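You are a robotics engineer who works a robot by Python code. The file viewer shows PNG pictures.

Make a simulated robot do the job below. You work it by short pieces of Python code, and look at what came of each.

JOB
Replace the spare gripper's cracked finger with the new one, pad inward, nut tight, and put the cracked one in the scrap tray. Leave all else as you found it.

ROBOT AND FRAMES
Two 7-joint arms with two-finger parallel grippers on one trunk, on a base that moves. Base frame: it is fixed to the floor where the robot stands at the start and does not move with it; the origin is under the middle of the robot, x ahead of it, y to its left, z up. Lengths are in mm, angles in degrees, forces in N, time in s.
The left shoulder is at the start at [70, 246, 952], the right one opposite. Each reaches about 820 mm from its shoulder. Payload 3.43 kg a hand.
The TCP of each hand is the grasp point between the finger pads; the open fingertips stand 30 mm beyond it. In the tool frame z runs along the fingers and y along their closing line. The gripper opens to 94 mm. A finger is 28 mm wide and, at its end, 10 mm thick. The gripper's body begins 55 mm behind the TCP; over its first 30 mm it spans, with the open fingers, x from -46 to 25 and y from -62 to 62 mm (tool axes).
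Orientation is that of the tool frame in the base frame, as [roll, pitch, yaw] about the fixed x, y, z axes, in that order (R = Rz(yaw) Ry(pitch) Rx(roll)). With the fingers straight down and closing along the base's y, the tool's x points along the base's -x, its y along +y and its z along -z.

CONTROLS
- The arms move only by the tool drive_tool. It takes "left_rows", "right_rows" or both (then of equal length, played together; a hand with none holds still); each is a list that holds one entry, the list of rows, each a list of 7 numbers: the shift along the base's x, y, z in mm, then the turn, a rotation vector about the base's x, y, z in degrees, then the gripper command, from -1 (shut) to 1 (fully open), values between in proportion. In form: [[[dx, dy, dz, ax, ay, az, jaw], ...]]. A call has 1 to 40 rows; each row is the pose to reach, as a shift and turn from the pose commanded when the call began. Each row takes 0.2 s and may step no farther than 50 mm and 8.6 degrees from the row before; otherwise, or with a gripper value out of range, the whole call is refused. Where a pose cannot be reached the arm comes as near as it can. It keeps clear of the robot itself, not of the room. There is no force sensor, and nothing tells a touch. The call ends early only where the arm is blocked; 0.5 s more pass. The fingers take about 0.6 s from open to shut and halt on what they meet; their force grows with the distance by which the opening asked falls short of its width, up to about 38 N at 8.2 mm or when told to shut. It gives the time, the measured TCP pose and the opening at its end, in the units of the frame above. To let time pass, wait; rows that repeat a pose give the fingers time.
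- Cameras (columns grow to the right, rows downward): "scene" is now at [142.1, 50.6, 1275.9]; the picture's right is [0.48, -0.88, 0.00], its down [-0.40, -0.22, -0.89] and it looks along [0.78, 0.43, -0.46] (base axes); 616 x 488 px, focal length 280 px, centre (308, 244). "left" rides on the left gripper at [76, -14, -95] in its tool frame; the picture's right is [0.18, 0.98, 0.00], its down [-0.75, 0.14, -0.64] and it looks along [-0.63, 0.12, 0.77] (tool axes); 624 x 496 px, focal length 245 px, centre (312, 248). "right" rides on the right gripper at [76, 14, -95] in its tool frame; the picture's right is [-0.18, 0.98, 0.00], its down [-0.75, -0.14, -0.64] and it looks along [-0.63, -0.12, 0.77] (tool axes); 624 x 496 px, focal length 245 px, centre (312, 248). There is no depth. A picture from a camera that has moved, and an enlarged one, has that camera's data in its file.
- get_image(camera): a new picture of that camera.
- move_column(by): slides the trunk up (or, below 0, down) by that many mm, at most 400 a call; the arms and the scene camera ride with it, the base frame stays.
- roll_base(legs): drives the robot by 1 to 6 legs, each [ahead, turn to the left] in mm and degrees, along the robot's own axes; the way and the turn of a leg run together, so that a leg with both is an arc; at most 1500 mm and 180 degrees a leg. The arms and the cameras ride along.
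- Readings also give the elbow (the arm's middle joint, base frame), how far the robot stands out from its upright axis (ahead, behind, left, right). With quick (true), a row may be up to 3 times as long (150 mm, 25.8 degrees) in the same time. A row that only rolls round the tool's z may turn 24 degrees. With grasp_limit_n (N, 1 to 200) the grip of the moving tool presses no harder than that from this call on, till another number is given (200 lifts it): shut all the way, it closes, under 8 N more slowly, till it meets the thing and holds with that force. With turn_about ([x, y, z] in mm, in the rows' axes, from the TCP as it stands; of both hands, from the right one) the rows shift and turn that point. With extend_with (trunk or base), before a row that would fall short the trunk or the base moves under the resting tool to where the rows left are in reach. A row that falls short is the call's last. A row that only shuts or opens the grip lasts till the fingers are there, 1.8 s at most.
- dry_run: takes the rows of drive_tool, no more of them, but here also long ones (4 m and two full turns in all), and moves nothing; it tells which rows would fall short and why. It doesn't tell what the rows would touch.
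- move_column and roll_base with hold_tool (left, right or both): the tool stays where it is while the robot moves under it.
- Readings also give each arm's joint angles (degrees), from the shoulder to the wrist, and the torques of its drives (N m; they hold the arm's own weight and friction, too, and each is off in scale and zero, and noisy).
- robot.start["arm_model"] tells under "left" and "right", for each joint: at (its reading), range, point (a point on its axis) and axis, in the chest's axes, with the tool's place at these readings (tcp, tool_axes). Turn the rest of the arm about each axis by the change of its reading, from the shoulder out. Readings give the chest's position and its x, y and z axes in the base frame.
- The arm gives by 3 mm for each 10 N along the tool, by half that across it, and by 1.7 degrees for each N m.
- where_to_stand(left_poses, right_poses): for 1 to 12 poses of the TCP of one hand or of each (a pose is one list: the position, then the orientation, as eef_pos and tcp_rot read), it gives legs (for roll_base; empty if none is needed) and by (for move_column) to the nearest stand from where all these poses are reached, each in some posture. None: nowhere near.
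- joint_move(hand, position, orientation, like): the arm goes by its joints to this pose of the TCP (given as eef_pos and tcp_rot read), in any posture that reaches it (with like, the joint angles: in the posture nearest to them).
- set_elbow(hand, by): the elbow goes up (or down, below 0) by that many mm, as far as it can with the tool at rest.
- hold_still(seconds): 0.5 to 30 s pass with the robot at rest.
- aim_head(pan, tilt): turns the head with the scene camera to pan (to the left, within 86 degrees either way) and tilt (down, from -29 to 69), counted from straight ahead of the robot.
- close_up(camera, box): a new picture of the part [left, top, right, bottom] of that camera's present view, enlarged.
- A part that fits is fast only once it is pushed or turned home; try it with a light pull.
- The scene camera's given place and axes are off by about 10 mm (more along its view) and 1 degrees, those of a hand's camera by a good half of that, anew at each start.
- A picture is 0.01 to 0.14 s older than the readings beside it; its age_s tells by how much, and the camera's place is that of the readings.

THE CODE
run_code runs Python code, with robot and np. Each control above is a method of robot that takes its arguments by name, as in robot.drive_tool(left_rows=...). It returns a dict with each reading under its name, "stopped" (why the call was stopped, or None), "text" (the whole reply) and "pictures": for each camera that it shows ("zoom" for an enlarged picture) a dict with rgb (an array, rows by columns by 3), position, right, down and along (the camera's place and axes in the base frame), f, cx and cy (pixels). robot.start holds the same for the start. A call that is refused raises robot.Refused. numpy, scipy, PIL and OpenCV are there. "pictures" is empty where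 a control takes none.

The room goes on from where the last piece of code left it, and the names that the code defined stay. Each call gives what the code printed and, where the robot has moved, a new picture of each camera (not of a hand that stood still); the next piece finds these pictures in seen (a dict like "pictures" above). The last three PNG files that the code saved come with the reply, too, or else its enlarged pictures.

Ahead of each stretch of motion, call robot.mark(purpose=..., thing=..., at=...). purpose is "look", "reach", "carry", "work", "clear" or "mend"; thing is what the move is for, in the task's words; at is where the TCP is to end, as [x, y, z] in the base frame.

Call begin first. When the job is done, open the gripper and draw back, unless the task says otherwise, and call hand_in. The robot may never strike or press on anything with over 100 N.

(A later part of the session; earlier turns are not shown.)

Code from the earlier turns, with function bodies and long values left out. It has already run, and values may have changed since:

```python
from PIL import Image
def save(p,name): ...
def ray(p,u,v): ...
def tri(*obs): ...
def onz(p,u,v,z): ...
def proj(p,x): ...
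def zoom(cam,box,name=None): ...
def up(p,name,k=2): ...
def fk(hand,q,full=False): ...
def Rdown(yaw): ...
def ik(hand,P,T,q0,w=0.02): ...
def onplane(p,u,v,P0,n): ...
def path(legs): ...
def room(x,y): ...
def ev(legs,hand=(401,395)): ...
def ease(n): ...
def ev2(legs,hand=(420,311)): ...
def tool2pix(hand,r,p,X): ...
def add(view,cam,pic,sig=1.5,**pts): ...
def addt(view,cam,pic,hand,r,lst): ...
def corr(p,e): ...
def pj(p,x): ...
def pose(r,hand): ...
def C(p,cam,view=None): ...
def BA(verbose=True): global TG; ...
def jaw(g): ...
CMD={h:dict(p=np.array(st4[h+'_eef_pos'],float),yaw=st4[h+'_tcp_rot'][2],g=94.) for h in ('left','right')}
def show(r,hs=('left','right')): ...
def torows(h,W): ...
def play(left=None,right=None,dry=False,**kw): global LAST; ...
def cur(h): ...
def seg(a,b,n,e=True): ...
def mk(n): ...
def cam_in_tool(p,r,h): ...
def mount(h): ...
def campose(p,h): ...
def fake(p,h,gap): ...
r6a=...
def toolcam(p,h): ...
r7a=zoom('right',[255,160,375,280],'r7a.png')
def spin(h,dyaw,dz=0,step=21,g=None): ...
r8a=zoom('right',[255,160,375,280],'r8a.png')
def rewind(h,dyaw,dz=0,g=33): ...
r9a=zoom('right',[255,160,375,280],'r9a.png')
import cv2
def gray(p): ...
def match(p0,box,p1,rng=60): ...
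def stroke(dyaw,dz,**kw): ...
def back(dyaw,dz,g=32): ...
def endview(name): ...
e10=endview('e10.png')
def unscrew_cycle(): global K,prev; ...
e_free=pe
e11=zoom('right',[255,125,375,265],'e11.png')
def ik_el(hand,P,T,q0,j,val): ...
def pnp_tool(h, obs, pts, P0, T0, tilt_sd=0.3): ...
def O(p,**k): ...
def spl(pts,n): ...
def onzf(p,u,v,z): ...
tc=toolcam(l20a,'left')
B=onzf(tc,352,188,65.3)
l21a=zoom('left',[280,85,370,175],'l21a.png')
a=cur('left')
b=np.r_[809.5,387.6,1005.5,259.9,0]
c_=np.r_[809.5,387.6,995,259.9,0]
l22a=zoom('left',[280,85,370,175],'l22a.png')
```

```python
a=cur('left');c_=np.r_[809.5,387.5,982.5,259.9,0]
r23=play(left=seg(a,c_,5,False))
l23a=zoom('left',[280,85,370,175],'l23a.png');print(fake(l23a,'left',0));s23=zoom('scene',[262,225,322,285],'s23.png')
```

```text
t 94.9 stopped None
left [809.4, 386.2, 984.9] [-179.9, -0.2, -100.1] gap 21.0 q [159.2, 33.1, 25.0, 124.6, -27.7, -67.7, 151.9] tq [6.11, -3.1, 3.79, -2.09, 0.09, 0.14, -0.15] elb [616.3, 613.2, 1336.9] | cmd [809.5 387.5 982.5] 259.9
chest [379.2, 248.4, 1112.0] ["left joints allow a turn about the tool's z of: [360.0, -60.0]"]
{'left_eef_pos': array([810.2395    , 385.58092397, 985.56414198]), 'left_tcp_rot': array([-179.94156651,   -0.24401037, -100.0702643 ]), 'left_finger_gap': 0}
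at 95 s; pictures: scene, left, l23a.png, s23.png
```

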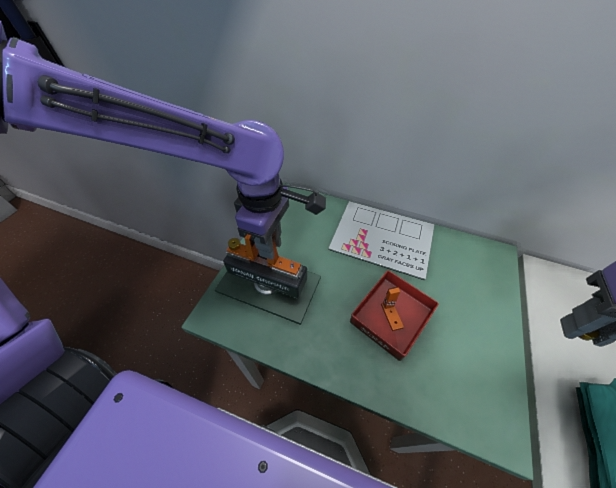

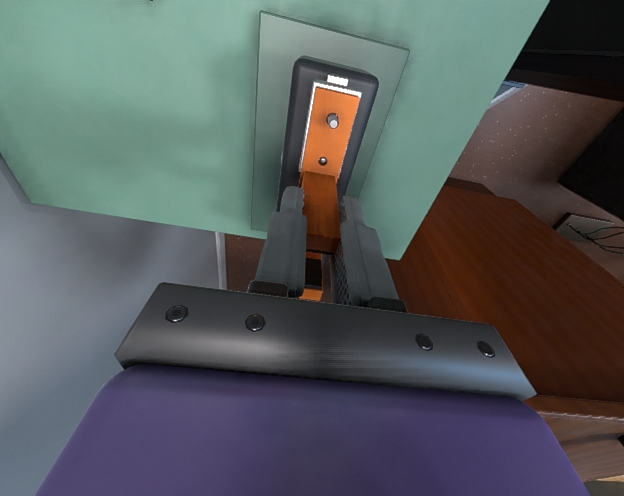

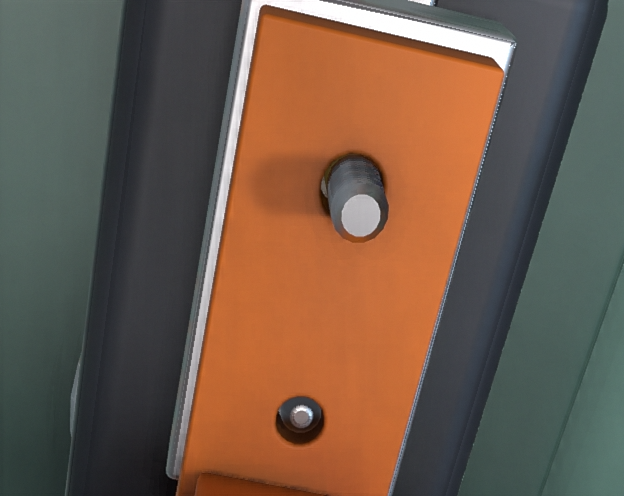

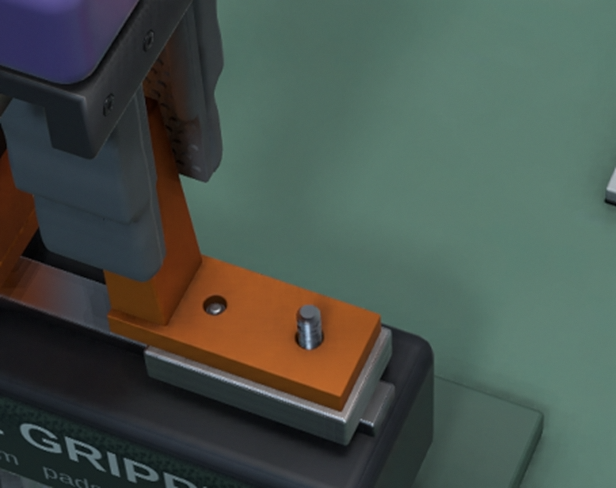

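```python
a=cur('left');a[4]=40;a[2]=984
n=20
WL=spl([a,[809.5,387.5,1012,259.9,44],[812,398,1036,258,52],[835,500,1070,238,80],[850,590,1090,215,94]],14);WL=WL+[WL[-1]]*(n-14)
WR=spl([cur('right'),[760,100,1040,190,0],[795,290,1000,208,0],[801.4,342.3,978,213,0]],n)
for l_,r_ in zip(WL,WR): print(np.round(l_,0),np.round(r_,0),np.linalg.norm(l_[:2]-r_[:2]).round())
play(left=WL,right=WR,dry=True)
```

```text
[810. 388. 992. 260.  41.] [ 717.  -81. 1050.  176.    0.] 478.0
[ 810.  388. 1005.  260.   43.] [ 721.  -68. 1050.  177.    0.] 464.0
[ 810.  390. 1022.  260.   47.] [ 725.  -52. 1049.  178.    0.] 449.0
[ 812.  400. 1038.  258.   53.] [ 730.  -32. 1049.  179.    0.] 439.0
[ 816.  416. 1047.  255.   59.] [ 735.   -9. 1048.  181.    0.] 432.0
[ 821.  438. 1055.  251.   66.] [ 741.   16. 1046.  183.    0.] 430.0
[ 827.  464. 1062.  246.   72.] [ 747.   42. 1045.  185.    0.] 429.0
[ 833.  490. 1067.  240.   78.] [ 754.   70. 1042.  187.    0.] 427.0
[ 837.  513. 1073.  235.   82.] [ 760.   99. 1040.  190.    0.] 421.0
[ 841.  534. 1078.  230.   86.] [ 766.  129. 1037.  193.    0.] 412.0
[ 844.  553. 1083.  225.   89.] [ 772.  158. 1032.  195.    0.] 402.0
[ 847.  569. 1086.  221.   92.] [ 778.  187. 1027.  198.    0.] 389.0
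[ 849.  582. 1089.  217.   93.] [ 783.  215. 1021.  201.    0.] 373.0
[ 850.  590. 1090.  215.   94.] [ 787.  241. 1014.  203.    0.] 354.0
[ 850.  590. 1090.  215.   94.] [ 791.  266. 1007.  206.    0.] 330.0
[ 850.  590. 1090.  215.   94.] [ 795.  288. 1001.  208.    0.] 308.0
[ 850.  590. 1090.  215.   94.] [797. 306. 994. 210.   0.] 288.0
[ 850.  590. 1090.  215.   94.] [799. 322. 987. 211.   0.] 273.0
[ 850.  590. 1090.  215.   94.] [801. 334. 982. 212.   0.] 261.0
[ 850.  590. 1090.  215.   94.] [801. 342. 978. 213.   0.] 252.0
every row is in reach
at 95 s; pictures: scene
```

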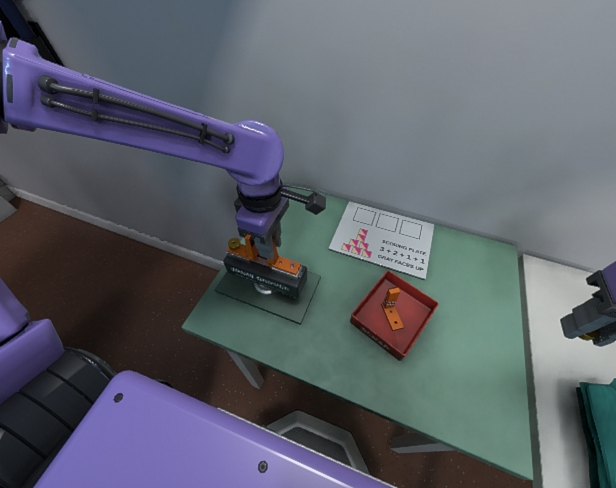

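```python
n=18
WL=spl([a,[809.5,387.5,1012,259.9,44],[812,398,1036,258,52],[835,500,1070,238,80],[850,590,1090,215,94]],n)
WR=spl([cur('right'),[760,100,1040,190,0],[795,290,1000,208,0],[801.4,342.3,977,213,0]],n)
robot.mark(purpose='clear',thing='new finger, seated on the slide',at=[850.,590.,1090.])
play(left=[a])
robot.mark(purpose='carry',thing='nut back onto the stud',at=[802.,342.5,956.])
r24=play(left=WL,right=WR)
e24=zoom('right',[255,125,375,265],'e24.png');print(fake(e24,'right',0));s24=zoom('scene',[245,215,335,290],'s24.png')
```

```text
t 95.9 stopped None
left [809.5, 388.2, 983.7] [180.0, -0.2, -100.1] gap 40.2 q [159.4, 33.2, 24.8, 124.9, -27.8, -67.5, 152.0] tq [7.55, -2.57, 4.9, -3.2, -0.02, 0.07, -0.1] elb [617.2, 612.6, 1334.7] | cmd [809.5 387.5 984. ] 259.9
chest [379.7, 248.4, 1111.9] ["left joints allow a turn about the tool's z of: [360.0, -60.0]"]
t 100.1 stopped None
left [851.4, 590.9, 1091.5] [179.8, 0.0, -145.2] gap 92.2 q [161.6, 77.1, 39.2, 107.7, -22.7, -132.9, 118.6] tq [6.25, -9.32, 7.31, -1.23, 0.08, -0.04, -0.13] elb [573.2, 748.7, 1185.8] | cmd [ 850.  590. 1090.] 215.0
right [802.0, 345.4, 978.8] [180.0, -0.2, -146.8] gap 24.5 q [120.3, -12.2, 69.7, 76.8, 100.8, 88.0, -169.2] tq [15.14, 5.14, 7.74, -5.68, 0.19, -0.21, -0.05] elb [669.0, 46.3, 1245.6] | cmd [801.4 342.3 977. ] 213.0
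chest [380.4, 249.1, 1113.2] ["left joints allow a turn about the tool's z of: [300.0, -50.0]", "right joints allow a turn about the tool's z of: [180.0, 0.0]"]
{'right_eef_pos': array([803.21484001, 344.26609866, 977.81486363]), 'right_tcp_rot': array([ 179.90078278,   -0.19784455, -146.80584293]), 'right_finger_gap': 0}
at 100 s; pictures: scene, right, left, e24.png, s24.png
```

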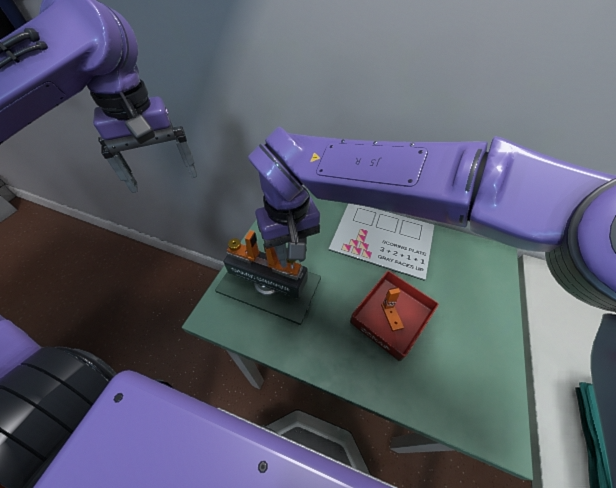

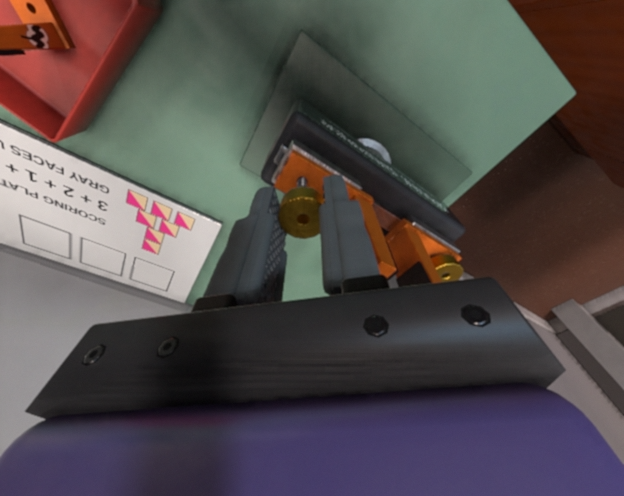

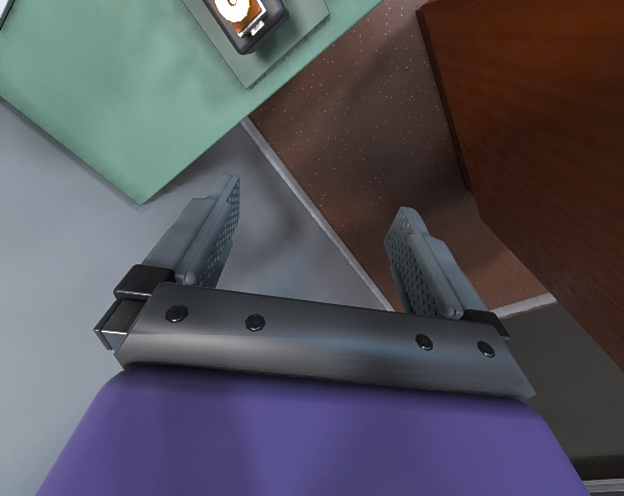

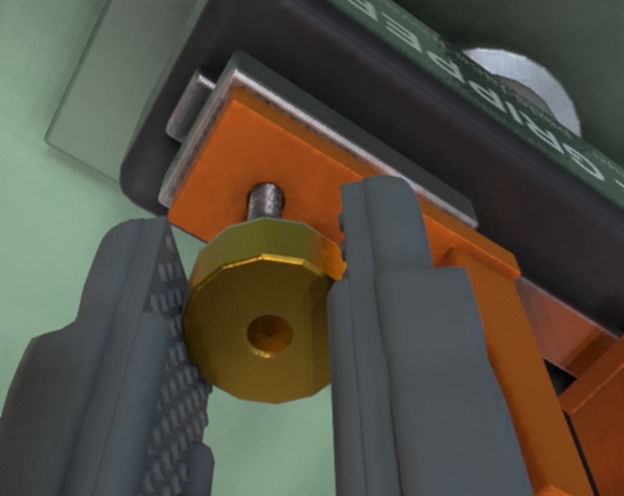

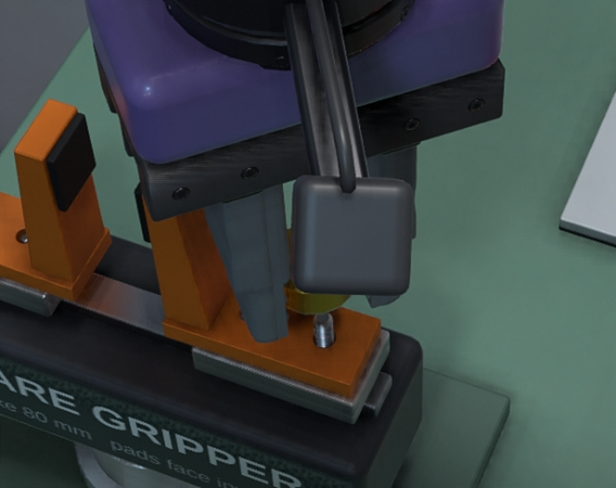

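```python
t24=toolcam(e24,'right');t11=toolcam(e11,'right');tf=toolcam(e_free,'right');t10=toolcam(e10,'right')
for z in (17.3,18.3): print('nut axis',onzf(t24,270,336,z).round(2),onzf(tf,263.5,308,z).round(2),'e10',onzf(t10,262,303,z).round(2))
print('hole now',onzf(t24,266,200,978.2-919.3).round(2),'e11',onzf(t11,280,201,980.4-919.3).round(2))
# slide corner (top, outer near) and foot corner as marks
for nm,t_,z,uv,uv2 in [('e10',t10,953.7,(227,60),(229,82)),('free',tf,956.6,(227,53),(229,73)),('e11',t11,980.4,(249,70),(249,96)),('now',t24,978.2,(236,68),(236,95))]:
    print(nm,onzf(t_,*uv,z-912.3).round(2),onzf(t_,*uv2,z-919.3).round(2))
print(match(e11,(200,40,400,170),e24),match(e11,(215,230,325,390),e24))
```

```text
nut axis [-1.77 -0.35 17.3 ] [-1.59 -0.24 17.3 ] e10 [-0.83 -0.27 17.3 ]
nut axis [-2.41 -0.51 18.3 ] [-2.23 -0.4  18.3 ] e10 [-1.46 -0.43 18.3 ]
hole now [ 0.52 -1.77 58.9 ] e11 [-1.14  0.45 61.1 ]
e10 [21.3  -0.84 41.4 ] [21.02 -0.26 34.4 ]
free [21.2  -1.03 44.3 ] [21.07 -0.4  37.3 ]
e11 [20.66 -0.72 68.1 ] [18.53 -0.88 61.1 ]
now [22.05 -2.6  65.9 ] [19.81 -2.72 58.9 ]
(-13.2, -1.7, 0.99) (0.0, -0.1, 0.99)
at 100 s; pictures: none, as the robot has not moved
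```

```python
a=cur('right');b=np.r_[801.4,340.6,965.5,213,0]
r25=play(right=seg(a,b,4))
e25=zoom('right',[255,125,375,265],'e25.png');print(fake(e25,'right',0));s25=zoom('scene',[262,225,322,285],'s25.png')
m=match(e24,(205,45,300,120),e25);print(m)
zz=(r25['right_eef_pos'][2]+fake(e25,'right',0)['right_eef_pos'][2])/2;print(zz,onzf(t24,236+m[0],68+m[1],zz-912.3).round(2))
```

```text
t 101.3 stopped None
right [802.2, 341.3, 966.6] [180.0, -0.2, -146.8] gap 24.5 q [119.1, -11.9, 69.0, 77.7, 100.2, 86.5, -168.1] tq [15.25, 5.34, 7.5, -5.17, 0.15, -0.2, -0.02] elb [670.7, 45.8, 1238.7] | cmd [801.4 340.6 965.5] 213.0
chest [380.6, 249.2, 1113.2] ["right joints allow a turn about the tool's z of: [190.0, 0.0]"]
{'right_eef_pos': array([801.12855433, 341.83324529, 965.81485412]), 'right_tcp_rot': array([ 179.82582916,   -0.18401827, -146.92695763]), 'right_finger_gap': 0}
(10.7, 26.2, 0.98)
966.2074270608448 [21.19 -0.31 53.91]
at 101 s; pictures: scene, right, e25.png, s25.png
```

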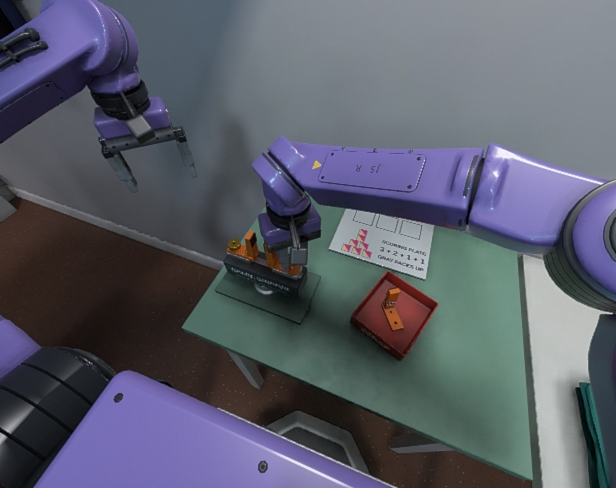

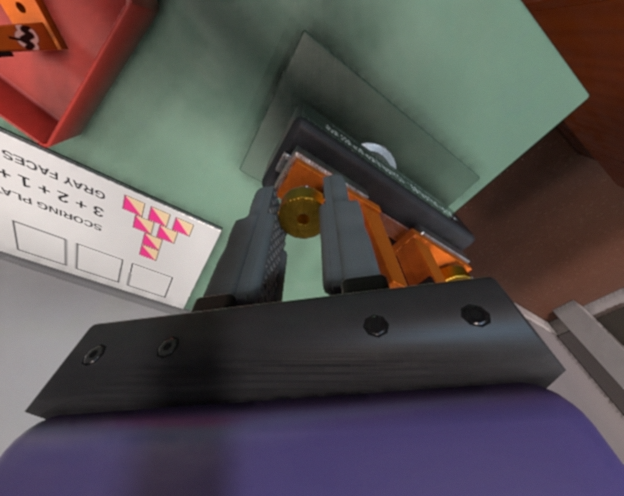

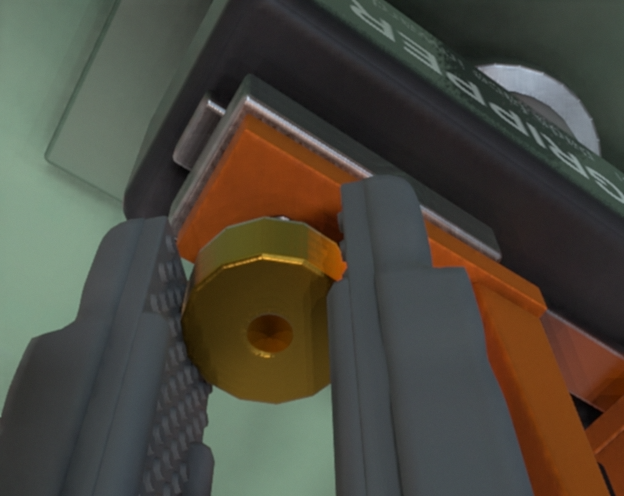

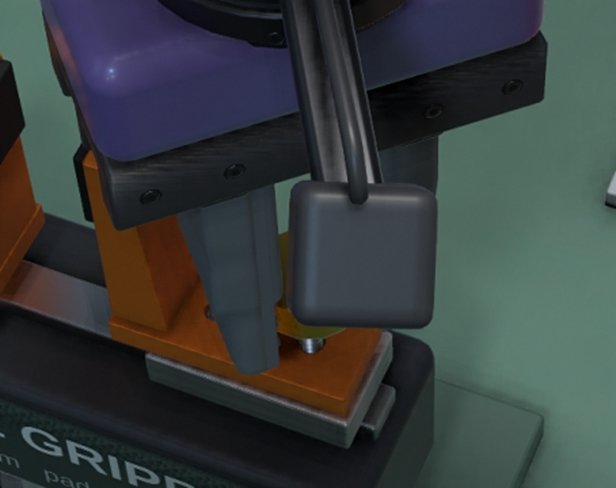

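```python
a=cur('right');b=np.r_[801.1,340.9,964,213,0];c_=np.r_[801.1,340.9,953,213,0]
r26=play(right=[b]+seg(b,c_,5,False))
e26=endview('e26.png');s26=zoom('scene',[262,225,322,285],'s26.png')
```

```text
t 102.6 stopped None
right [801.7, 343.1, 955.0] [179.8, 0.0, -146.8] gap 24.5 q [118.0, -11.9, 68.5, 78.4, 99.6, 85.0, -166.8] tq [14.17, 4.44, 6.2, -4.56, 0.21, 0.31, -0.09] elb [670.6, 42.4, 1232.5] | cmd [801.1 340.9 953. ] 213.0
chest [379.4, 250.6, 1113.2] ["right joints allow a turn about the tool's z of: [200.0, 0.0]"]
foot (3.1, -6.0, 0.98) nut (0.5, 3.4, 0.86) z cam [802.4 342.4 956.4]
at 103 s; pictures: scene, right, e26.png, s26.png
```

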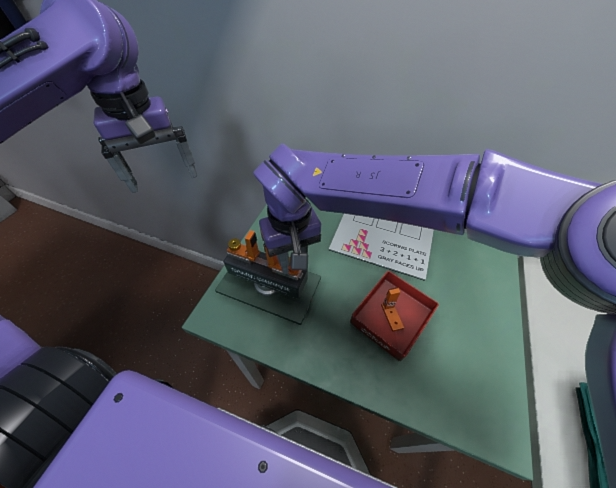

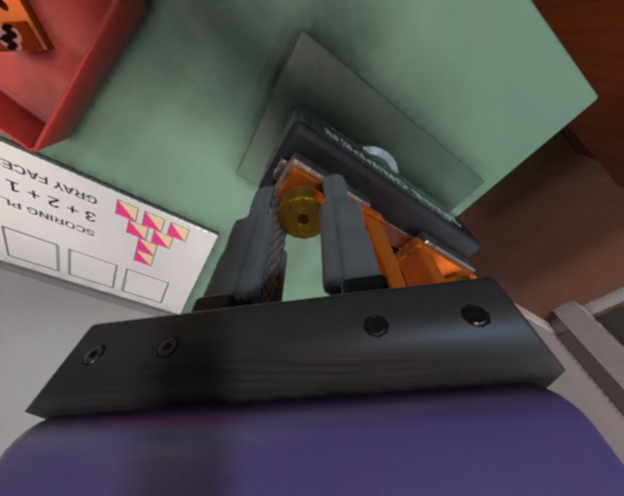

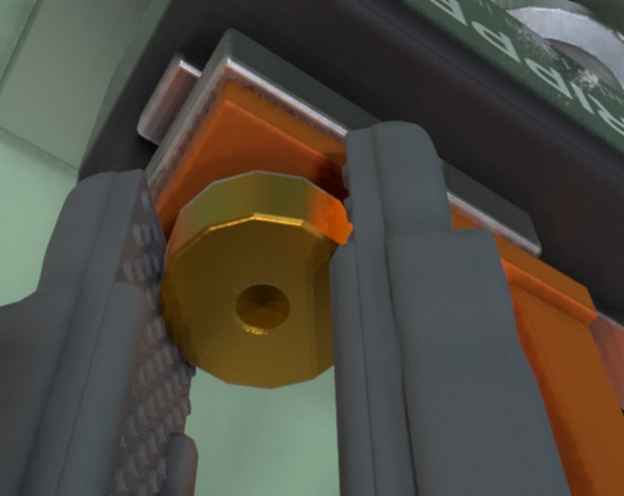

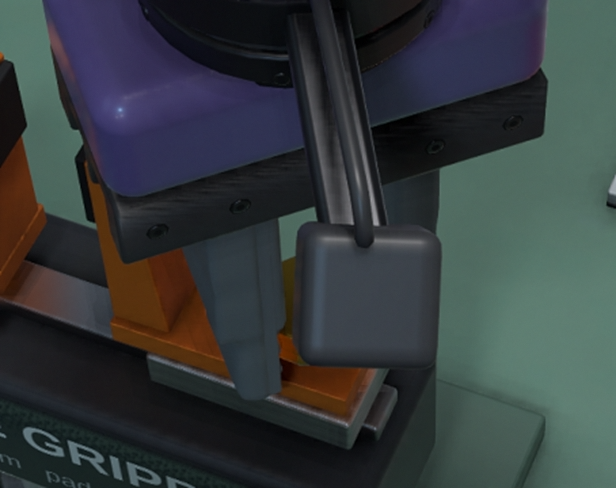

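```python
robot.mark(purpose='work',thing='nut (screw on and tighten)',at=[802.,342.5,952.])
W=spin('right',-331,-1.0,step=20,g=0)
for i,w in enumerate(W): w[1]+=0.7*(i+1)/len(W)
r27=play(right=W)
def startview(name):
    p=zoom('right',[255,160,375,280],name)
    print('slide',match(r6a,(100,0,340,90),p),'nut',match(r6a,(205,125,325,300),p),'z cam',fake(p,'right',0)['right_eef_pos'].round(1));return p
e27=startview('e27.png')
print('ref K=1:',match(r6a,(100,0,340,90),r9a),match(r6a,(205,125,325,300),r9a))
```

```text
t 106.7 stopped None
right [801.3, 343.4, 954.0] [-179.9, 0.0, -117.8] gap 24.5 q [128.7, -17.3, 58.4, 78.0, 119.5, 76.0, 160.0] tq [13.36, 5.26, 4.65, -5.63, 0.23, -0.21, -0.04] elb [646.0, 71.5, 1268.2] | cmd [801.1 341.6 952. ] -118.0
chest [379.0, 249.0, 1112.3] ["right joints allow a turn about the tool's z of: [0.0, -330.0]"]
slide (-0.9, 2.0, 0.92) nut (-4.5, 13.2, 0.75) z cam [803.5 342.7 954.1]
ref K=1: (-7.4, 1.7, 0.98) (-9.3, 6.9, 0.97)
at 107 s; pictures: scene, right, e27.png
```

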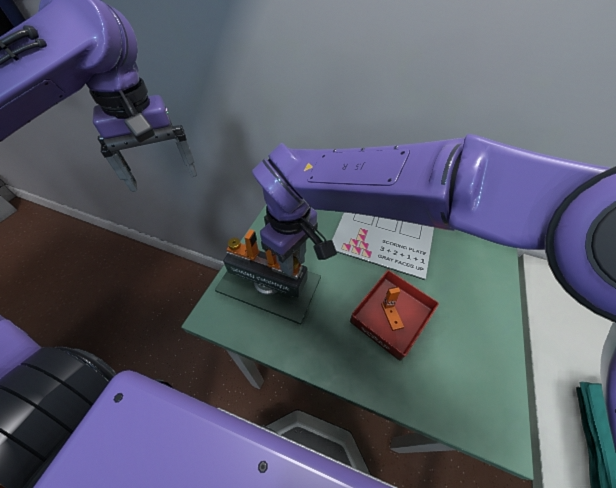

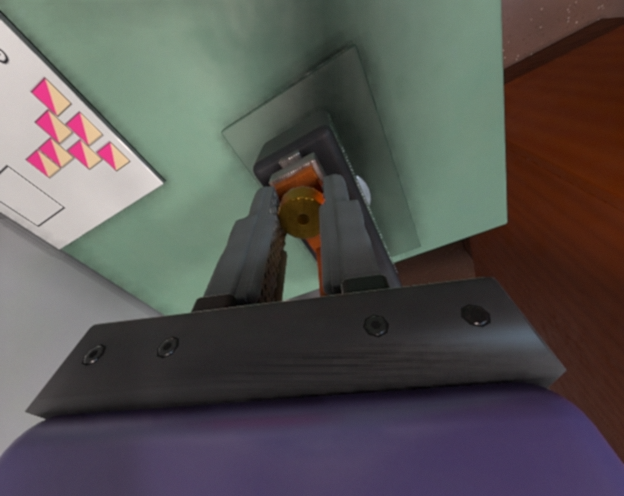

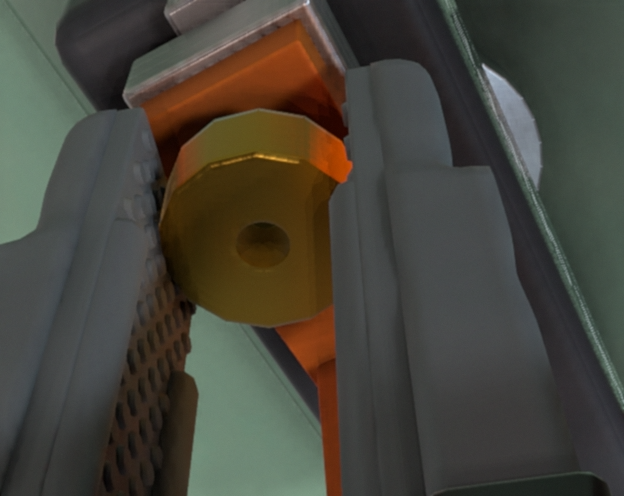

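```python
def screw_cycle(zgrip,dyaw=-331):
    back(213-CMD['right']['yaw'],zgrip-CMD['right']['p'][2])
    p=zoom('right',[255,145,375,265]);f=match(r8a,(140,0,330,100),p);n=match(r8a,(215,140,320,300),p);print('  open view rel',round(f[1]-n[1],1),f,n)
    r=stroke(dyaw,dyaw/360*1.0-0.4)
    p=startview('e.png');return r,p
r28,e28=screw_cycle(953.6)
```

```text
t 110.9 stopped None
right [800.9, 343.1, 953.9] [179.8, 0.2, -146.8] gap 31.6 q [114.9, -10.7, 71.7, 78.5, 93.9, 88.1, -166.5] tq [15.34, 4.38, 8.23, -4.69, 0.16, -0.19, -0.08] elb [676.5, 39.7, 1220.6] | cmd [801.1 341.6 953.6] 213.0
chest [379.5, 248.9, 1111.2] ["right joints allow a turn about the tool's z of: [340.0, 0.0]"]
  open view rel -6.9 (2.2, -2.3, 0.97) (3.3, 4.6, 0.82)
t 115.1 stopped None
right [802.0, 342.2, 952.7] [-179.9, -0.1, -117.8] gap 22.8 q [127.7, -16.8, 59.1, 78.1, 117.9, 76.6, 160.6] tq [14.76, 5.96, 5.74, -6.74, 0.25, -0.23, -0.05] elb [651.7, 71.3, 1263.3] | cmd [801.1 341.6 952.3] -118.0
chest [378.3, 248.6, 1111.3] ["right joints allow a turn about the tool's z of: [10.0, -330.0]"]
slide (-0.9, 9.7, 0.91) nut (-1.5, 17.9, 0.72) z cam [801.7 343.2 953.1]
at 115 s; pictures: scene, e.png
```

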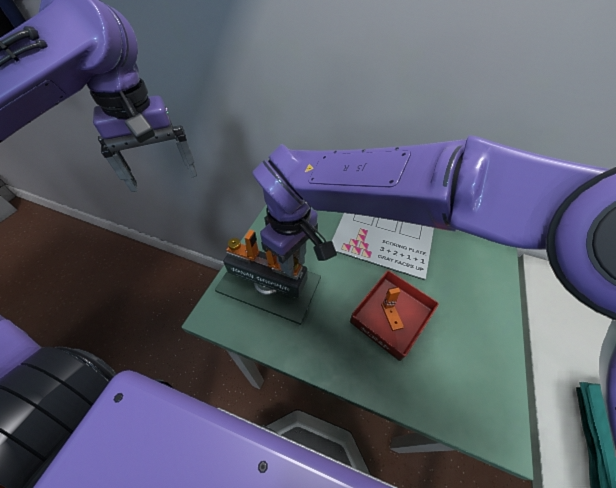

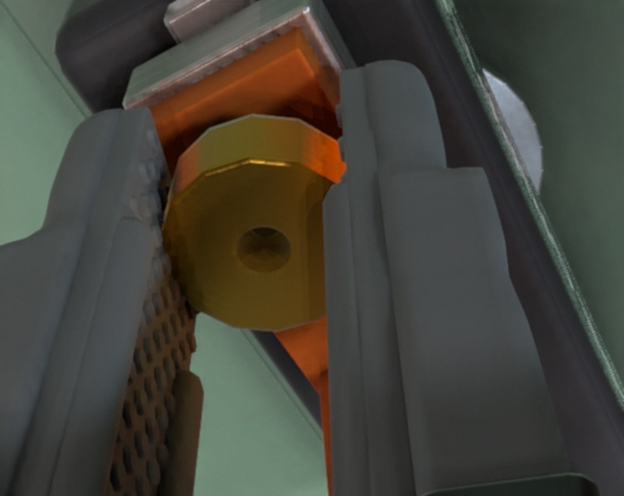

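```python
def crop(p,u,v,k=5,s=36):
    a=np.asarray(p['rgb'])[v-s:v+s,u-s:u+s].astype(float);a=np.clip(a/np.percentile(a,90)*230,0,255)
    return cv2.resize(a.astype('uint8'),None,fx=k,fy=k,interpolation=cv2.INTER_CUBIC)
def sheet(items,name):
    ims=[crop(*i,k=4) for i in items]
    while len(ims)%4: ims.append(ims[0]*0)
    Image.fromarray(np.vstack([np.hstack(ims[i:i+4]) for i in range(0,len(ims),4)])).save(name)
sheet([(r6a,266,231),(r9a,257,238),(r8a,263,242),(e10,262,303),(e26,263,308),(e27,263,246),(e28,264,249)],'sheet.png')
```

```text
at 115 s; pictures: sheet.png
```

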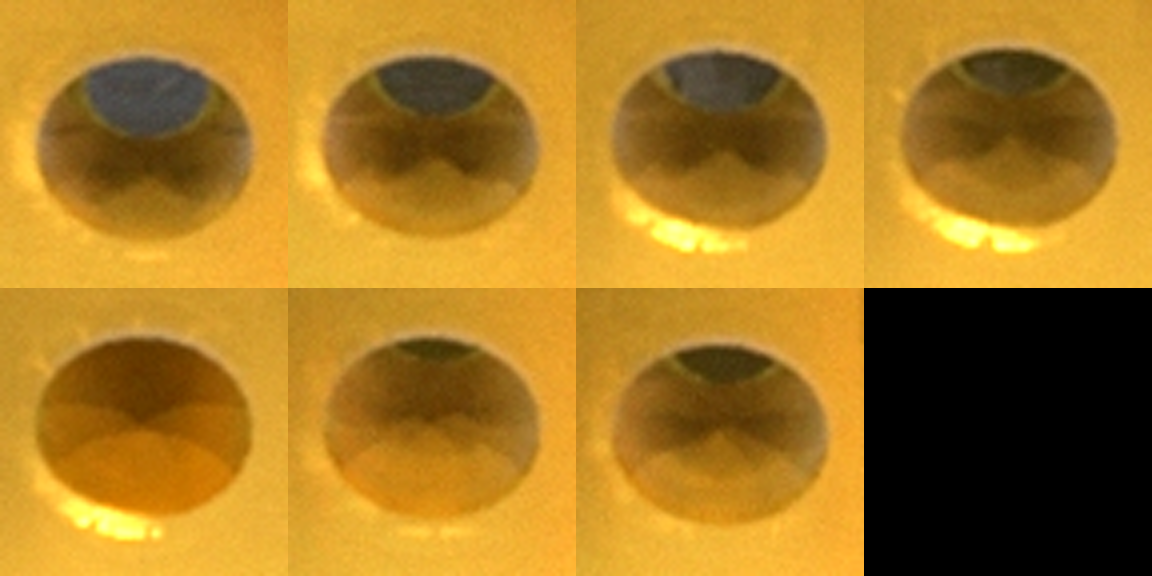

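```python
r29,e29=screw_cycle(952.9)
m=match(e28,(225,210,305,290),e29);print(m)
sheet([(r6a,266,231),(r9a,257,238),(r8a,263,242),(e10,262,303),(e27,263,246),(e28,264,249),(e29,int(264+m[0]),int(249+m[1]))],'sheet.png')
```

```text
t 119.4 stopped None
right [802.1, 345.2, 953.1] [179.9, 0.0, -147.0] gap 32.0 q [114.6, -11.0, 71.8, 78.0, 93.4, 88.8, -166.6] tq [15.44, 4.2, 8.24, -4.6, 0.29, -0.2, -0.08] elb [679.0, 38.7, 1217.1] | cmd [801.1 341.6 952.9] 213.0
chest [379.1, 250.1, 1110.9] ["right joints allow a turn about the tool's z of: [340.0, 0.0]"]
  open view rel -3.4 (0.1, -0.3, 0.97) (-0.8, 3.1, 0.86)
t 123.6 stopped None
right [801.6, 343.5, 951.6] [179.9, -0.1, -117.9] gap 24.8 q [127.4, -16.8, 59.3, 78.0, 117.5, 76.7, 160.7] tq [14.74, 5.51, 6.39, -5.54, 0.51, 0.13, -0.01] elb [650.8, 72.1, 1264.5] | cmd [801.1 341.6 951.6] -118.0
chest [378.9, 248.6, 1112.5] ["right joints allow a turn about the tool's z of: [10.0, -330.0]"]
slide (-2.7, 6.8, 0.93) nut (-2.6, 11.8, 0.82) z cam [802.7 341.1 951.9]
(-1.0, -5.4, 0.97)
at 124 s; pictures: scene, e.png, sheet.png
```

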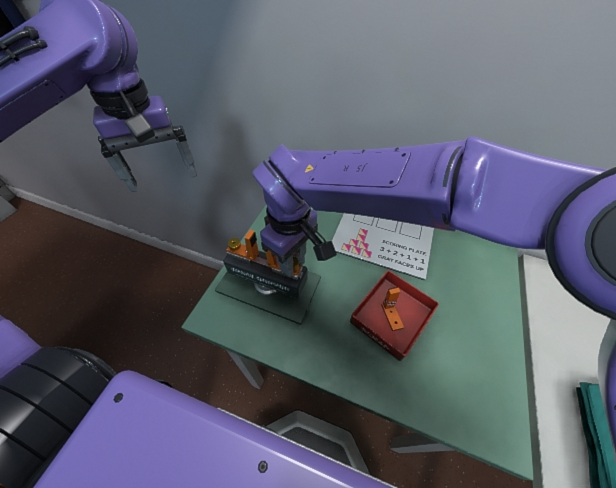

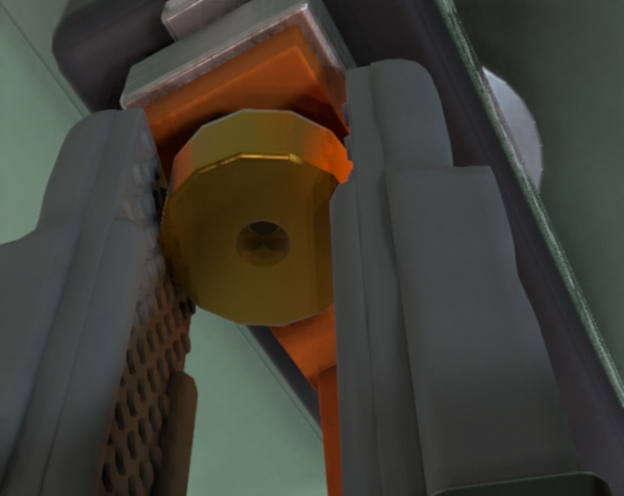

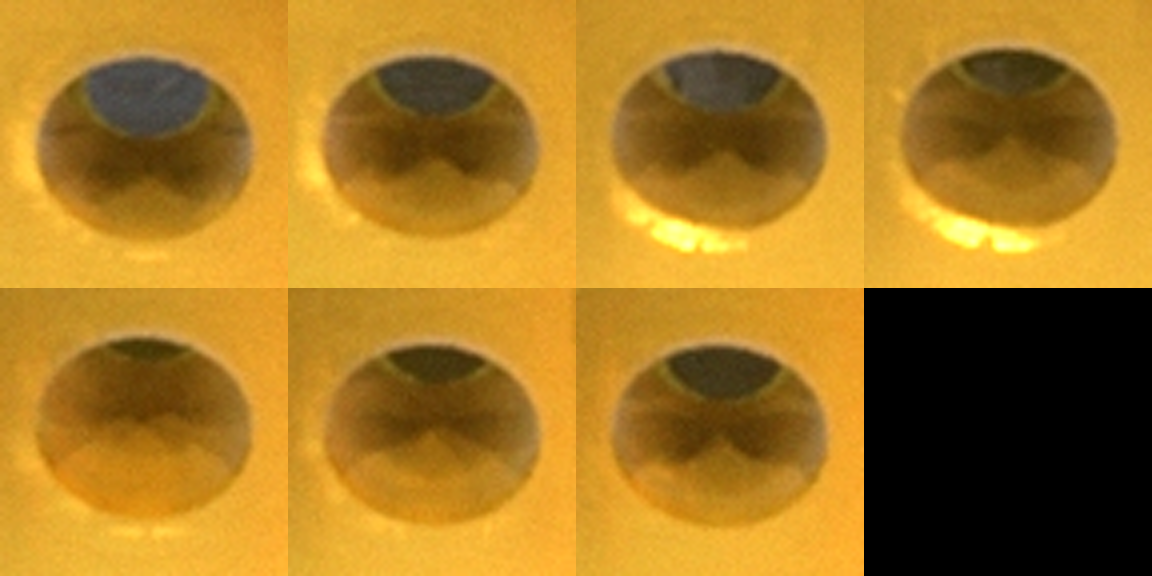

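```python
r30,e30=screw_cycle(952.2)
m=match(e28,(225,210,305,290),e30);print(m)
sheet([(r6a,266,231),(r7a,264,241),(r8a,263,242),(e30,int(264+m[0]),int(249+m[1]))],'sheet.png')
```

```text
t 127.6 stopped None
right [800.5, 342.4, 952.4] [179.9, 0.2, -146.9] gap 31.8 q [114.6, -10.7, 71.6, 78.7, 93.7, 88.1, -166.2] tq [15.8, 4.27, 8.08, -4.71, 0.19, -0.16, -0.12] elb [677.1, 39.8, 1220.4] | cmd [801.1 341.6 952.2] 213.0
chest [377.8, 248.4, 1111.2] ["right joints allow a turn about the tool's z of: [340.0, 0.0]"]
  open view rel -2.2 (-0.1, 11.8, 0.97) (0.9, 14.0, 0.89)
t 131.8 stopped None
right [802.2, 341.9, 952.0] [-179.9, 0.0, -118.2] gap 24.4 q [126.1, -16.0, 60.4, 78.2, 115.0, 77.5, 161.9] tq [14.3, 4.27, 6.53, -5.91, 0.43, -0.54, -0.03] elb [653.0, 67.2, 1259.8] | cmd [801.1 341.6 950.9] -118.0
chest [378.5, 248.3, 1111.1] ["right joints allow a turn about the tool's z of: [10.0, -330.0]"]
slide (-0.8, 18.8, 0.9) nut (0.7, 22.3, 0.8) z cam [800.9 340.6 951.7]
(1.2, 4.3, 0.96)
at 132 s; pictures: scene, e.png, sheet.png
```

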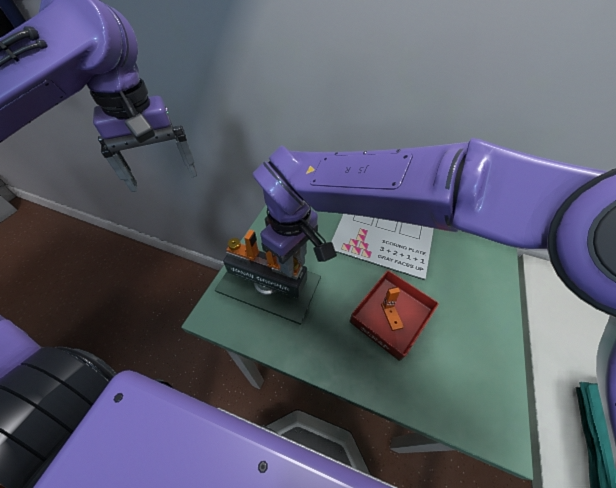

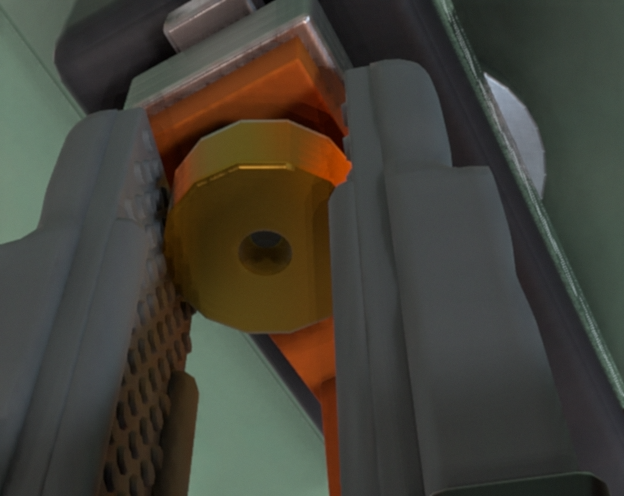

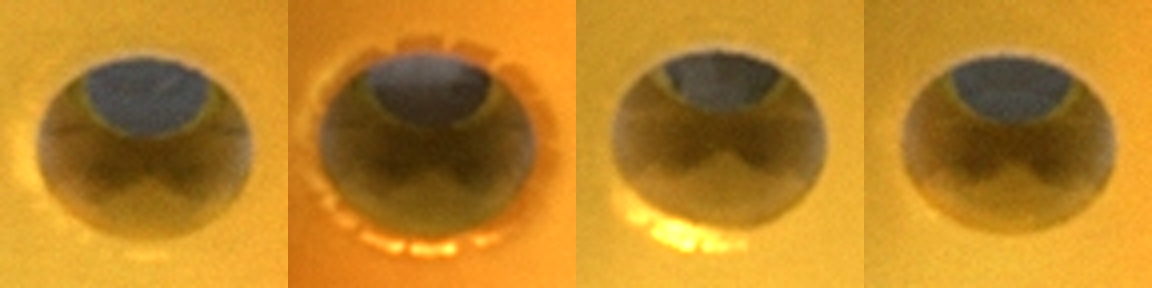

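```python
a=cur('right');a[4]=32
W=[a]+spin('right',280,0.6,step=23.5,g=32)
for i,w in enumerate(W[1:]): w[:2]+=np.array([0.4,0.5])*(i+1)/(len(W)-1)
r31=play(right=W);base7=r31['right_joint torques'][6]
r32=stroke(-90,-0.4)
HIST=[]
def step(d):
    r=play(right=spin('right',d,d/360,step=12,g=0));p=zoom('right',[275,180,335,250])
    HIST.append((CMD['right']['yaw'],r,p));return r
r=r32;HIST.append((CMD['right']['yaw'],r,zoom('right',[275,180,335,250])))
while abs(r['right_joint torques'][6]-base7)<0.18 and CMD['right']['yaw']>-60 and not r['stopped']:
    r=step(-20)
print([(y,r_['right_joint torques'][6],r_['right_finger_gap'],r_['right_tcp_rot'][2]) for y,r_,p in HIST])
ims=[cv2.resize(np.asarray(p['rgb']),(312,248)) for y,r_,p in HIST]
while len(ims)%4: ims.append(ims[0]*0)
Image.fromarray(np.vstack([np.hstack(ims[i:i+4]) for i in range(0,len(ims),4)])).save('sheet.png');save(HIST[-1][2],'last.png')
```

```text
t 135.4 stopped None
right [801.1, 343.1, 950.9] [-180.0, 0.1, 162.1] gap 32.5 q [115.3, -11.3, 70.8, 78.3, 94.9, 87.4, -115.2] tq [16.04, 4.68, 8.25, -4.98, 0.17, -0.08, -0.1] elb [677.9, 39.8, 1219.4] | cmd [801.5 342.1 951.5] 162.0
chest [380.0, 247.8, 1111.9] ["right joints allow a turn about the tool's z of: [290.0, -50.0]"]
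t 137.4 stopped None
right [801.9, 344.1, 950.9] [179.9, 0.1, 72.2] gap 23.0 q [117.0, -12.0, 69.2, 78.1, 97.8, 85.9, -25.7] tq [16.59, 4.86, 7.59, -5.23, 0.19, 0.33, -0.03] elb [674.4, 44.6, 1228.3] | cmd [801.5 342.1 951.1] 72.0
chest [379.7, 249.3, 1109.9] ["right joints allow a turn about the tool's z of: [200.0, -140.0]"]
t 138.4 stopped None
right [802.1, 344.0, 950.9] [180.0, 0.1, 52.3] gap 23.0 q [117.8, -12.4, 68.2, 77.8, 99.6, 85.0, -6.0] tq [15.67, 5.56, 6.61, -5.76, -0.06, -0.02, 0.0] elb [672.3, 47.7, 1230.8] | cmd [801.5 342.1 951. ] 52.0
chest [378.8, 249.5, 1111.6] ["right joints allow a turn about the tool's z of: [180.0, -160.0]"]
t 139.4 stopped None
right [802.2, 343.9, 950.8] [180.0, 0.0, 32.5] gap 23.0 q [118.2, -12.6, 67.9, 77.9, 100.1, 84.8, 13.7] tq [14.75, 3.89, 7.62, -5.25, 0.68, 0.53, 0.07] elb [669.3, 47.0, 1231.0] | cmd [801.5 342.1 951. ] 32.0
chest [379.3, 249.2, 1111.6] ["right joints allow a turn about the tool's z of: [160.0, -180.0]"]
t 140.4 stopped None
right [801.9, 343.7, 950.8] [179.9, -0.1, 13.2] gap 23.2 q [119.4, -13.0, 66.8, 78.0, 102.3, 83.4, 32.9] tq [14.45, 4.55, 6.62, -4.32, 0.83, 0.4, 0.61] elb [671.9, 47.3, 1236.3] | cmd [801.5 342.1 950.9] 12.0
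chest [379.1, 249.0, 1111.9] ["right joints allow a turn about the tool's z of: [140.0, -200.0]"]
[(72.0, -0.03, 23.0, 72.2), (52.0, 0.0, 23.0, 52.3), (32.0, 0.07, 23.0, 32.5), (12.0, 0.61, 23.2, 13.2)]
at 140 s; pictures: scene, right, sheet.png, last.png
```

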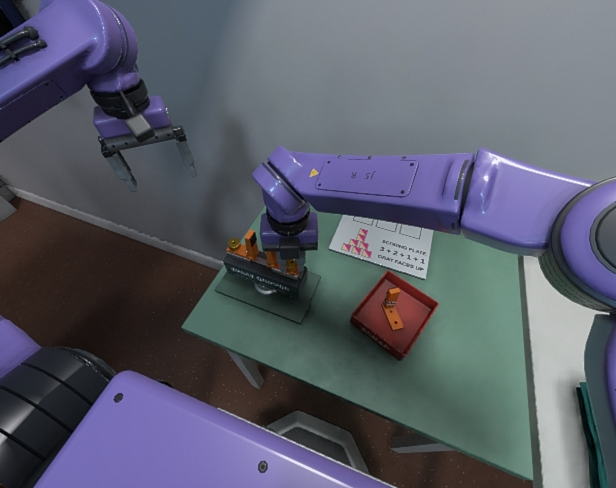

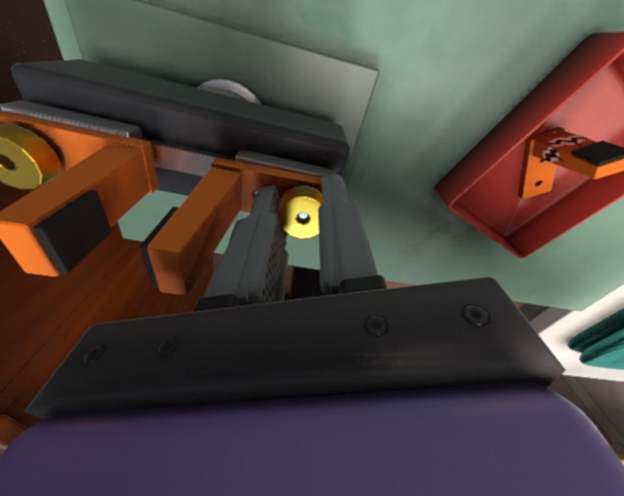

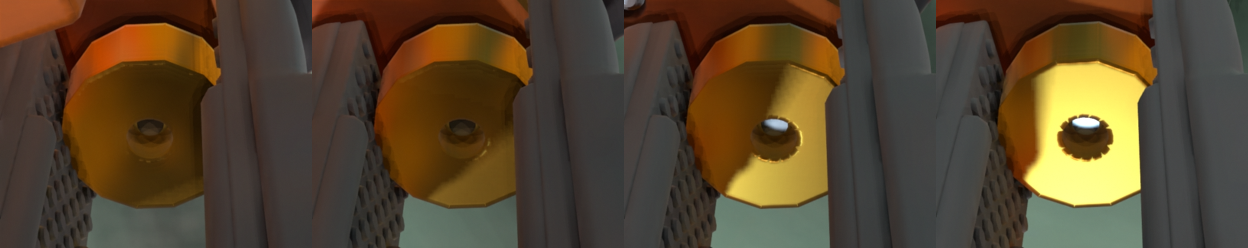

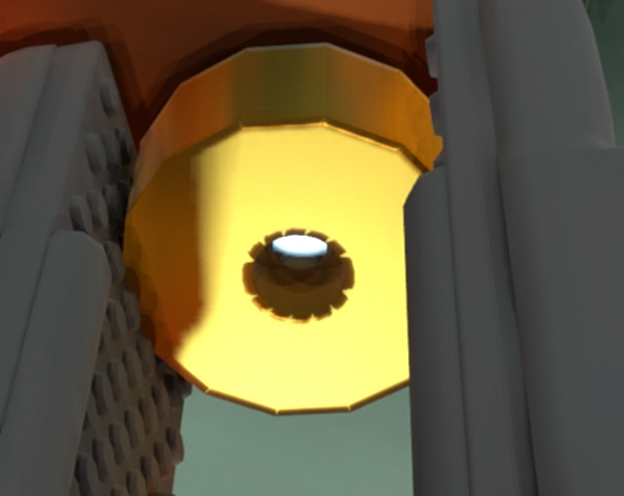

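```python
r33=step(-9)
def nutang(p,verts,c):
    t=toolcam(p,'right');cc=onzf(t,*c,16.5);return [round(float(np.degrees(np.arctan2(*(onzf(t,u,v,16.5)-cc)[[1,0]]))%(360/14)),1) for u,v in verts]
Image.fromarray(np.hstack([np.asarray(h[2]['rgb'])[:, 100:480] for h in HIST[-3:]])).save('sheet.png')
```

```text
t 141.3 stopped None
right [801.7, 343.8, 950.9] [179.8, 0.3, 3.9] gap 24.1 q [119.4, -13.2, 66.6, 77.7, 102.9, 83.6, 41.7] tq [14.77, 4.8, 6.9, -6.52, 0.33, 0.01, 0.47] elb [668.6, 50.4, 1236.6] | cmd [801.5 342.1 950.9] 3.0
chest [378.8, 249.0, 1111.8] ["right joints allow a turn about the tool's z of: [130.0, -210.0]"]
at 141 s; pictures: scene, right, sheet.png
```

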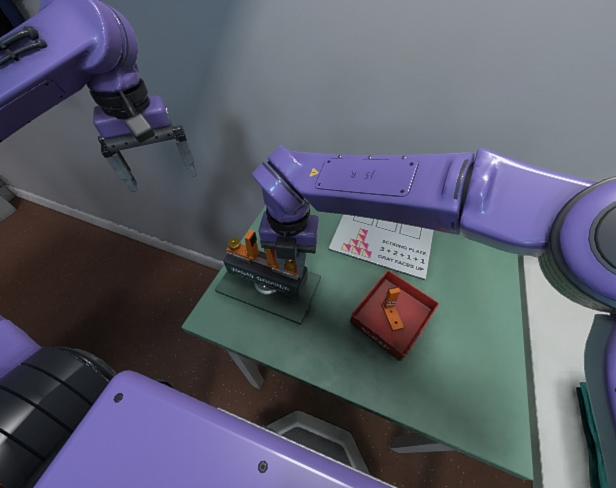

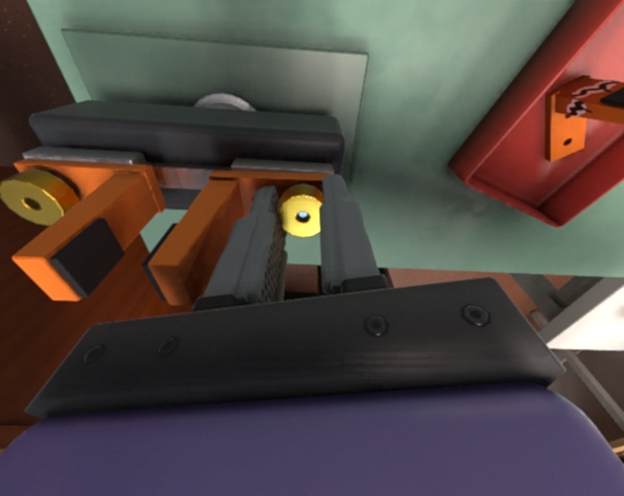

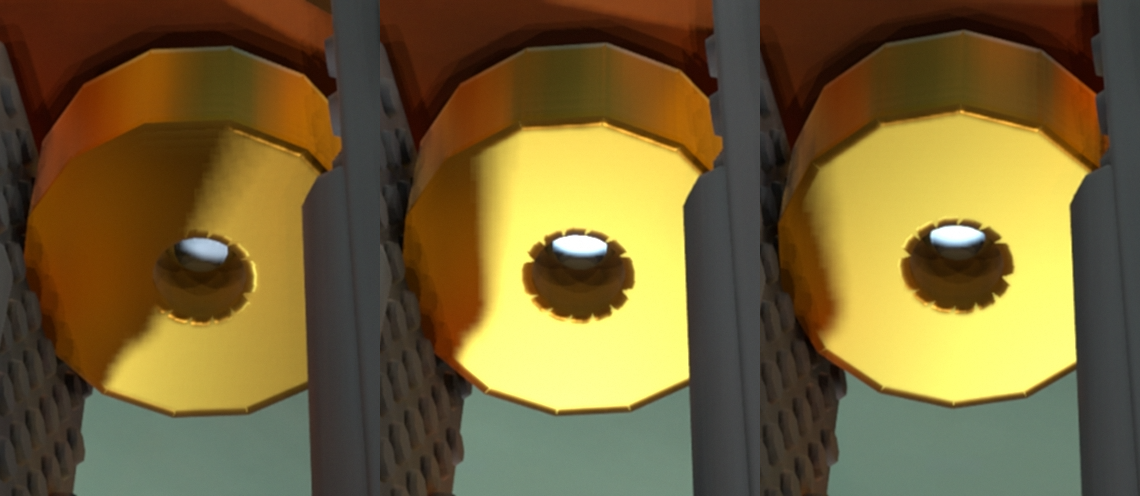

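```python
robot.mark(purpose='clear',thing='tightened nut',at=[775.,190.,1090.])
a=cur('right');a[4]=33
W=[a]+spl([a,[801.5,342.1,985,3,33],[801,336,1022,3,36],[790,280,1065,3,70],[775,190,1090,3,94]],12)
print(np.round(W,0).tolist())
if 'every row' in play(right=W,dry=True):
    r34=play(right=W)
    s34=zoom('scene',[215,215,315,295],'s34.png');s34b=zoom('scene',[205,195,335,298],'s34b.png');s34c=zoom('scene',[345,270,445,365],'s34c.png')
```

```text
[[802.0, 342.0, 951.0, 3.0, 33.0], [802.0, 342.0, 960.0, 3.0, 33.0], [802.0, 342.0, 975.0, 3.0, 33.0], [801.0, 342.0, 995.0, 3.0, 33.0], [801.0, 337.0, 1018.0, 3.0, 35.0], [799.0, 326.0, 1037.0, 3.0, 43.0], [794.0, 303.0, 1054.0, 3.0, 58.0], [790.0, 278.0, 1066.0, 3.0, 71.0], [786.0, 256.0, 1075.0, 3.0, 79.0], [782.0, 234.0, 1082.0, 3.0, 85.0], [779.0, 215.0, 1087.0, 3.0, 90.0], [776.0, 200.0, 1089.0, 3.0, 93.0], [775.0, 190.0, 1090.0, 3.0, 94.0]]
every row is in reach
t 144.4 stopped None
right [774.6, 190.1, 1092.8] [-179.9, -0.1, 3.0] gap 94.1 q [137.6, 17.9, 69.3, 100.8, 104.4, 97.0, 29.8] tq [14.61, 2.53, 6.86, -6.51, 0.16, -0.12, -0.11] elb [601.6, -97.0, 1313.2] | cmd [ 775.  190. 1090.] 3.0
chest [380.6, 249.6, 1111.1] ["right joints allow a turn about the tool's z of: [170.0, -200.0]"]
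at 144 s; pictures: scene, right, s34.png, s34b.png, s34c.png
```

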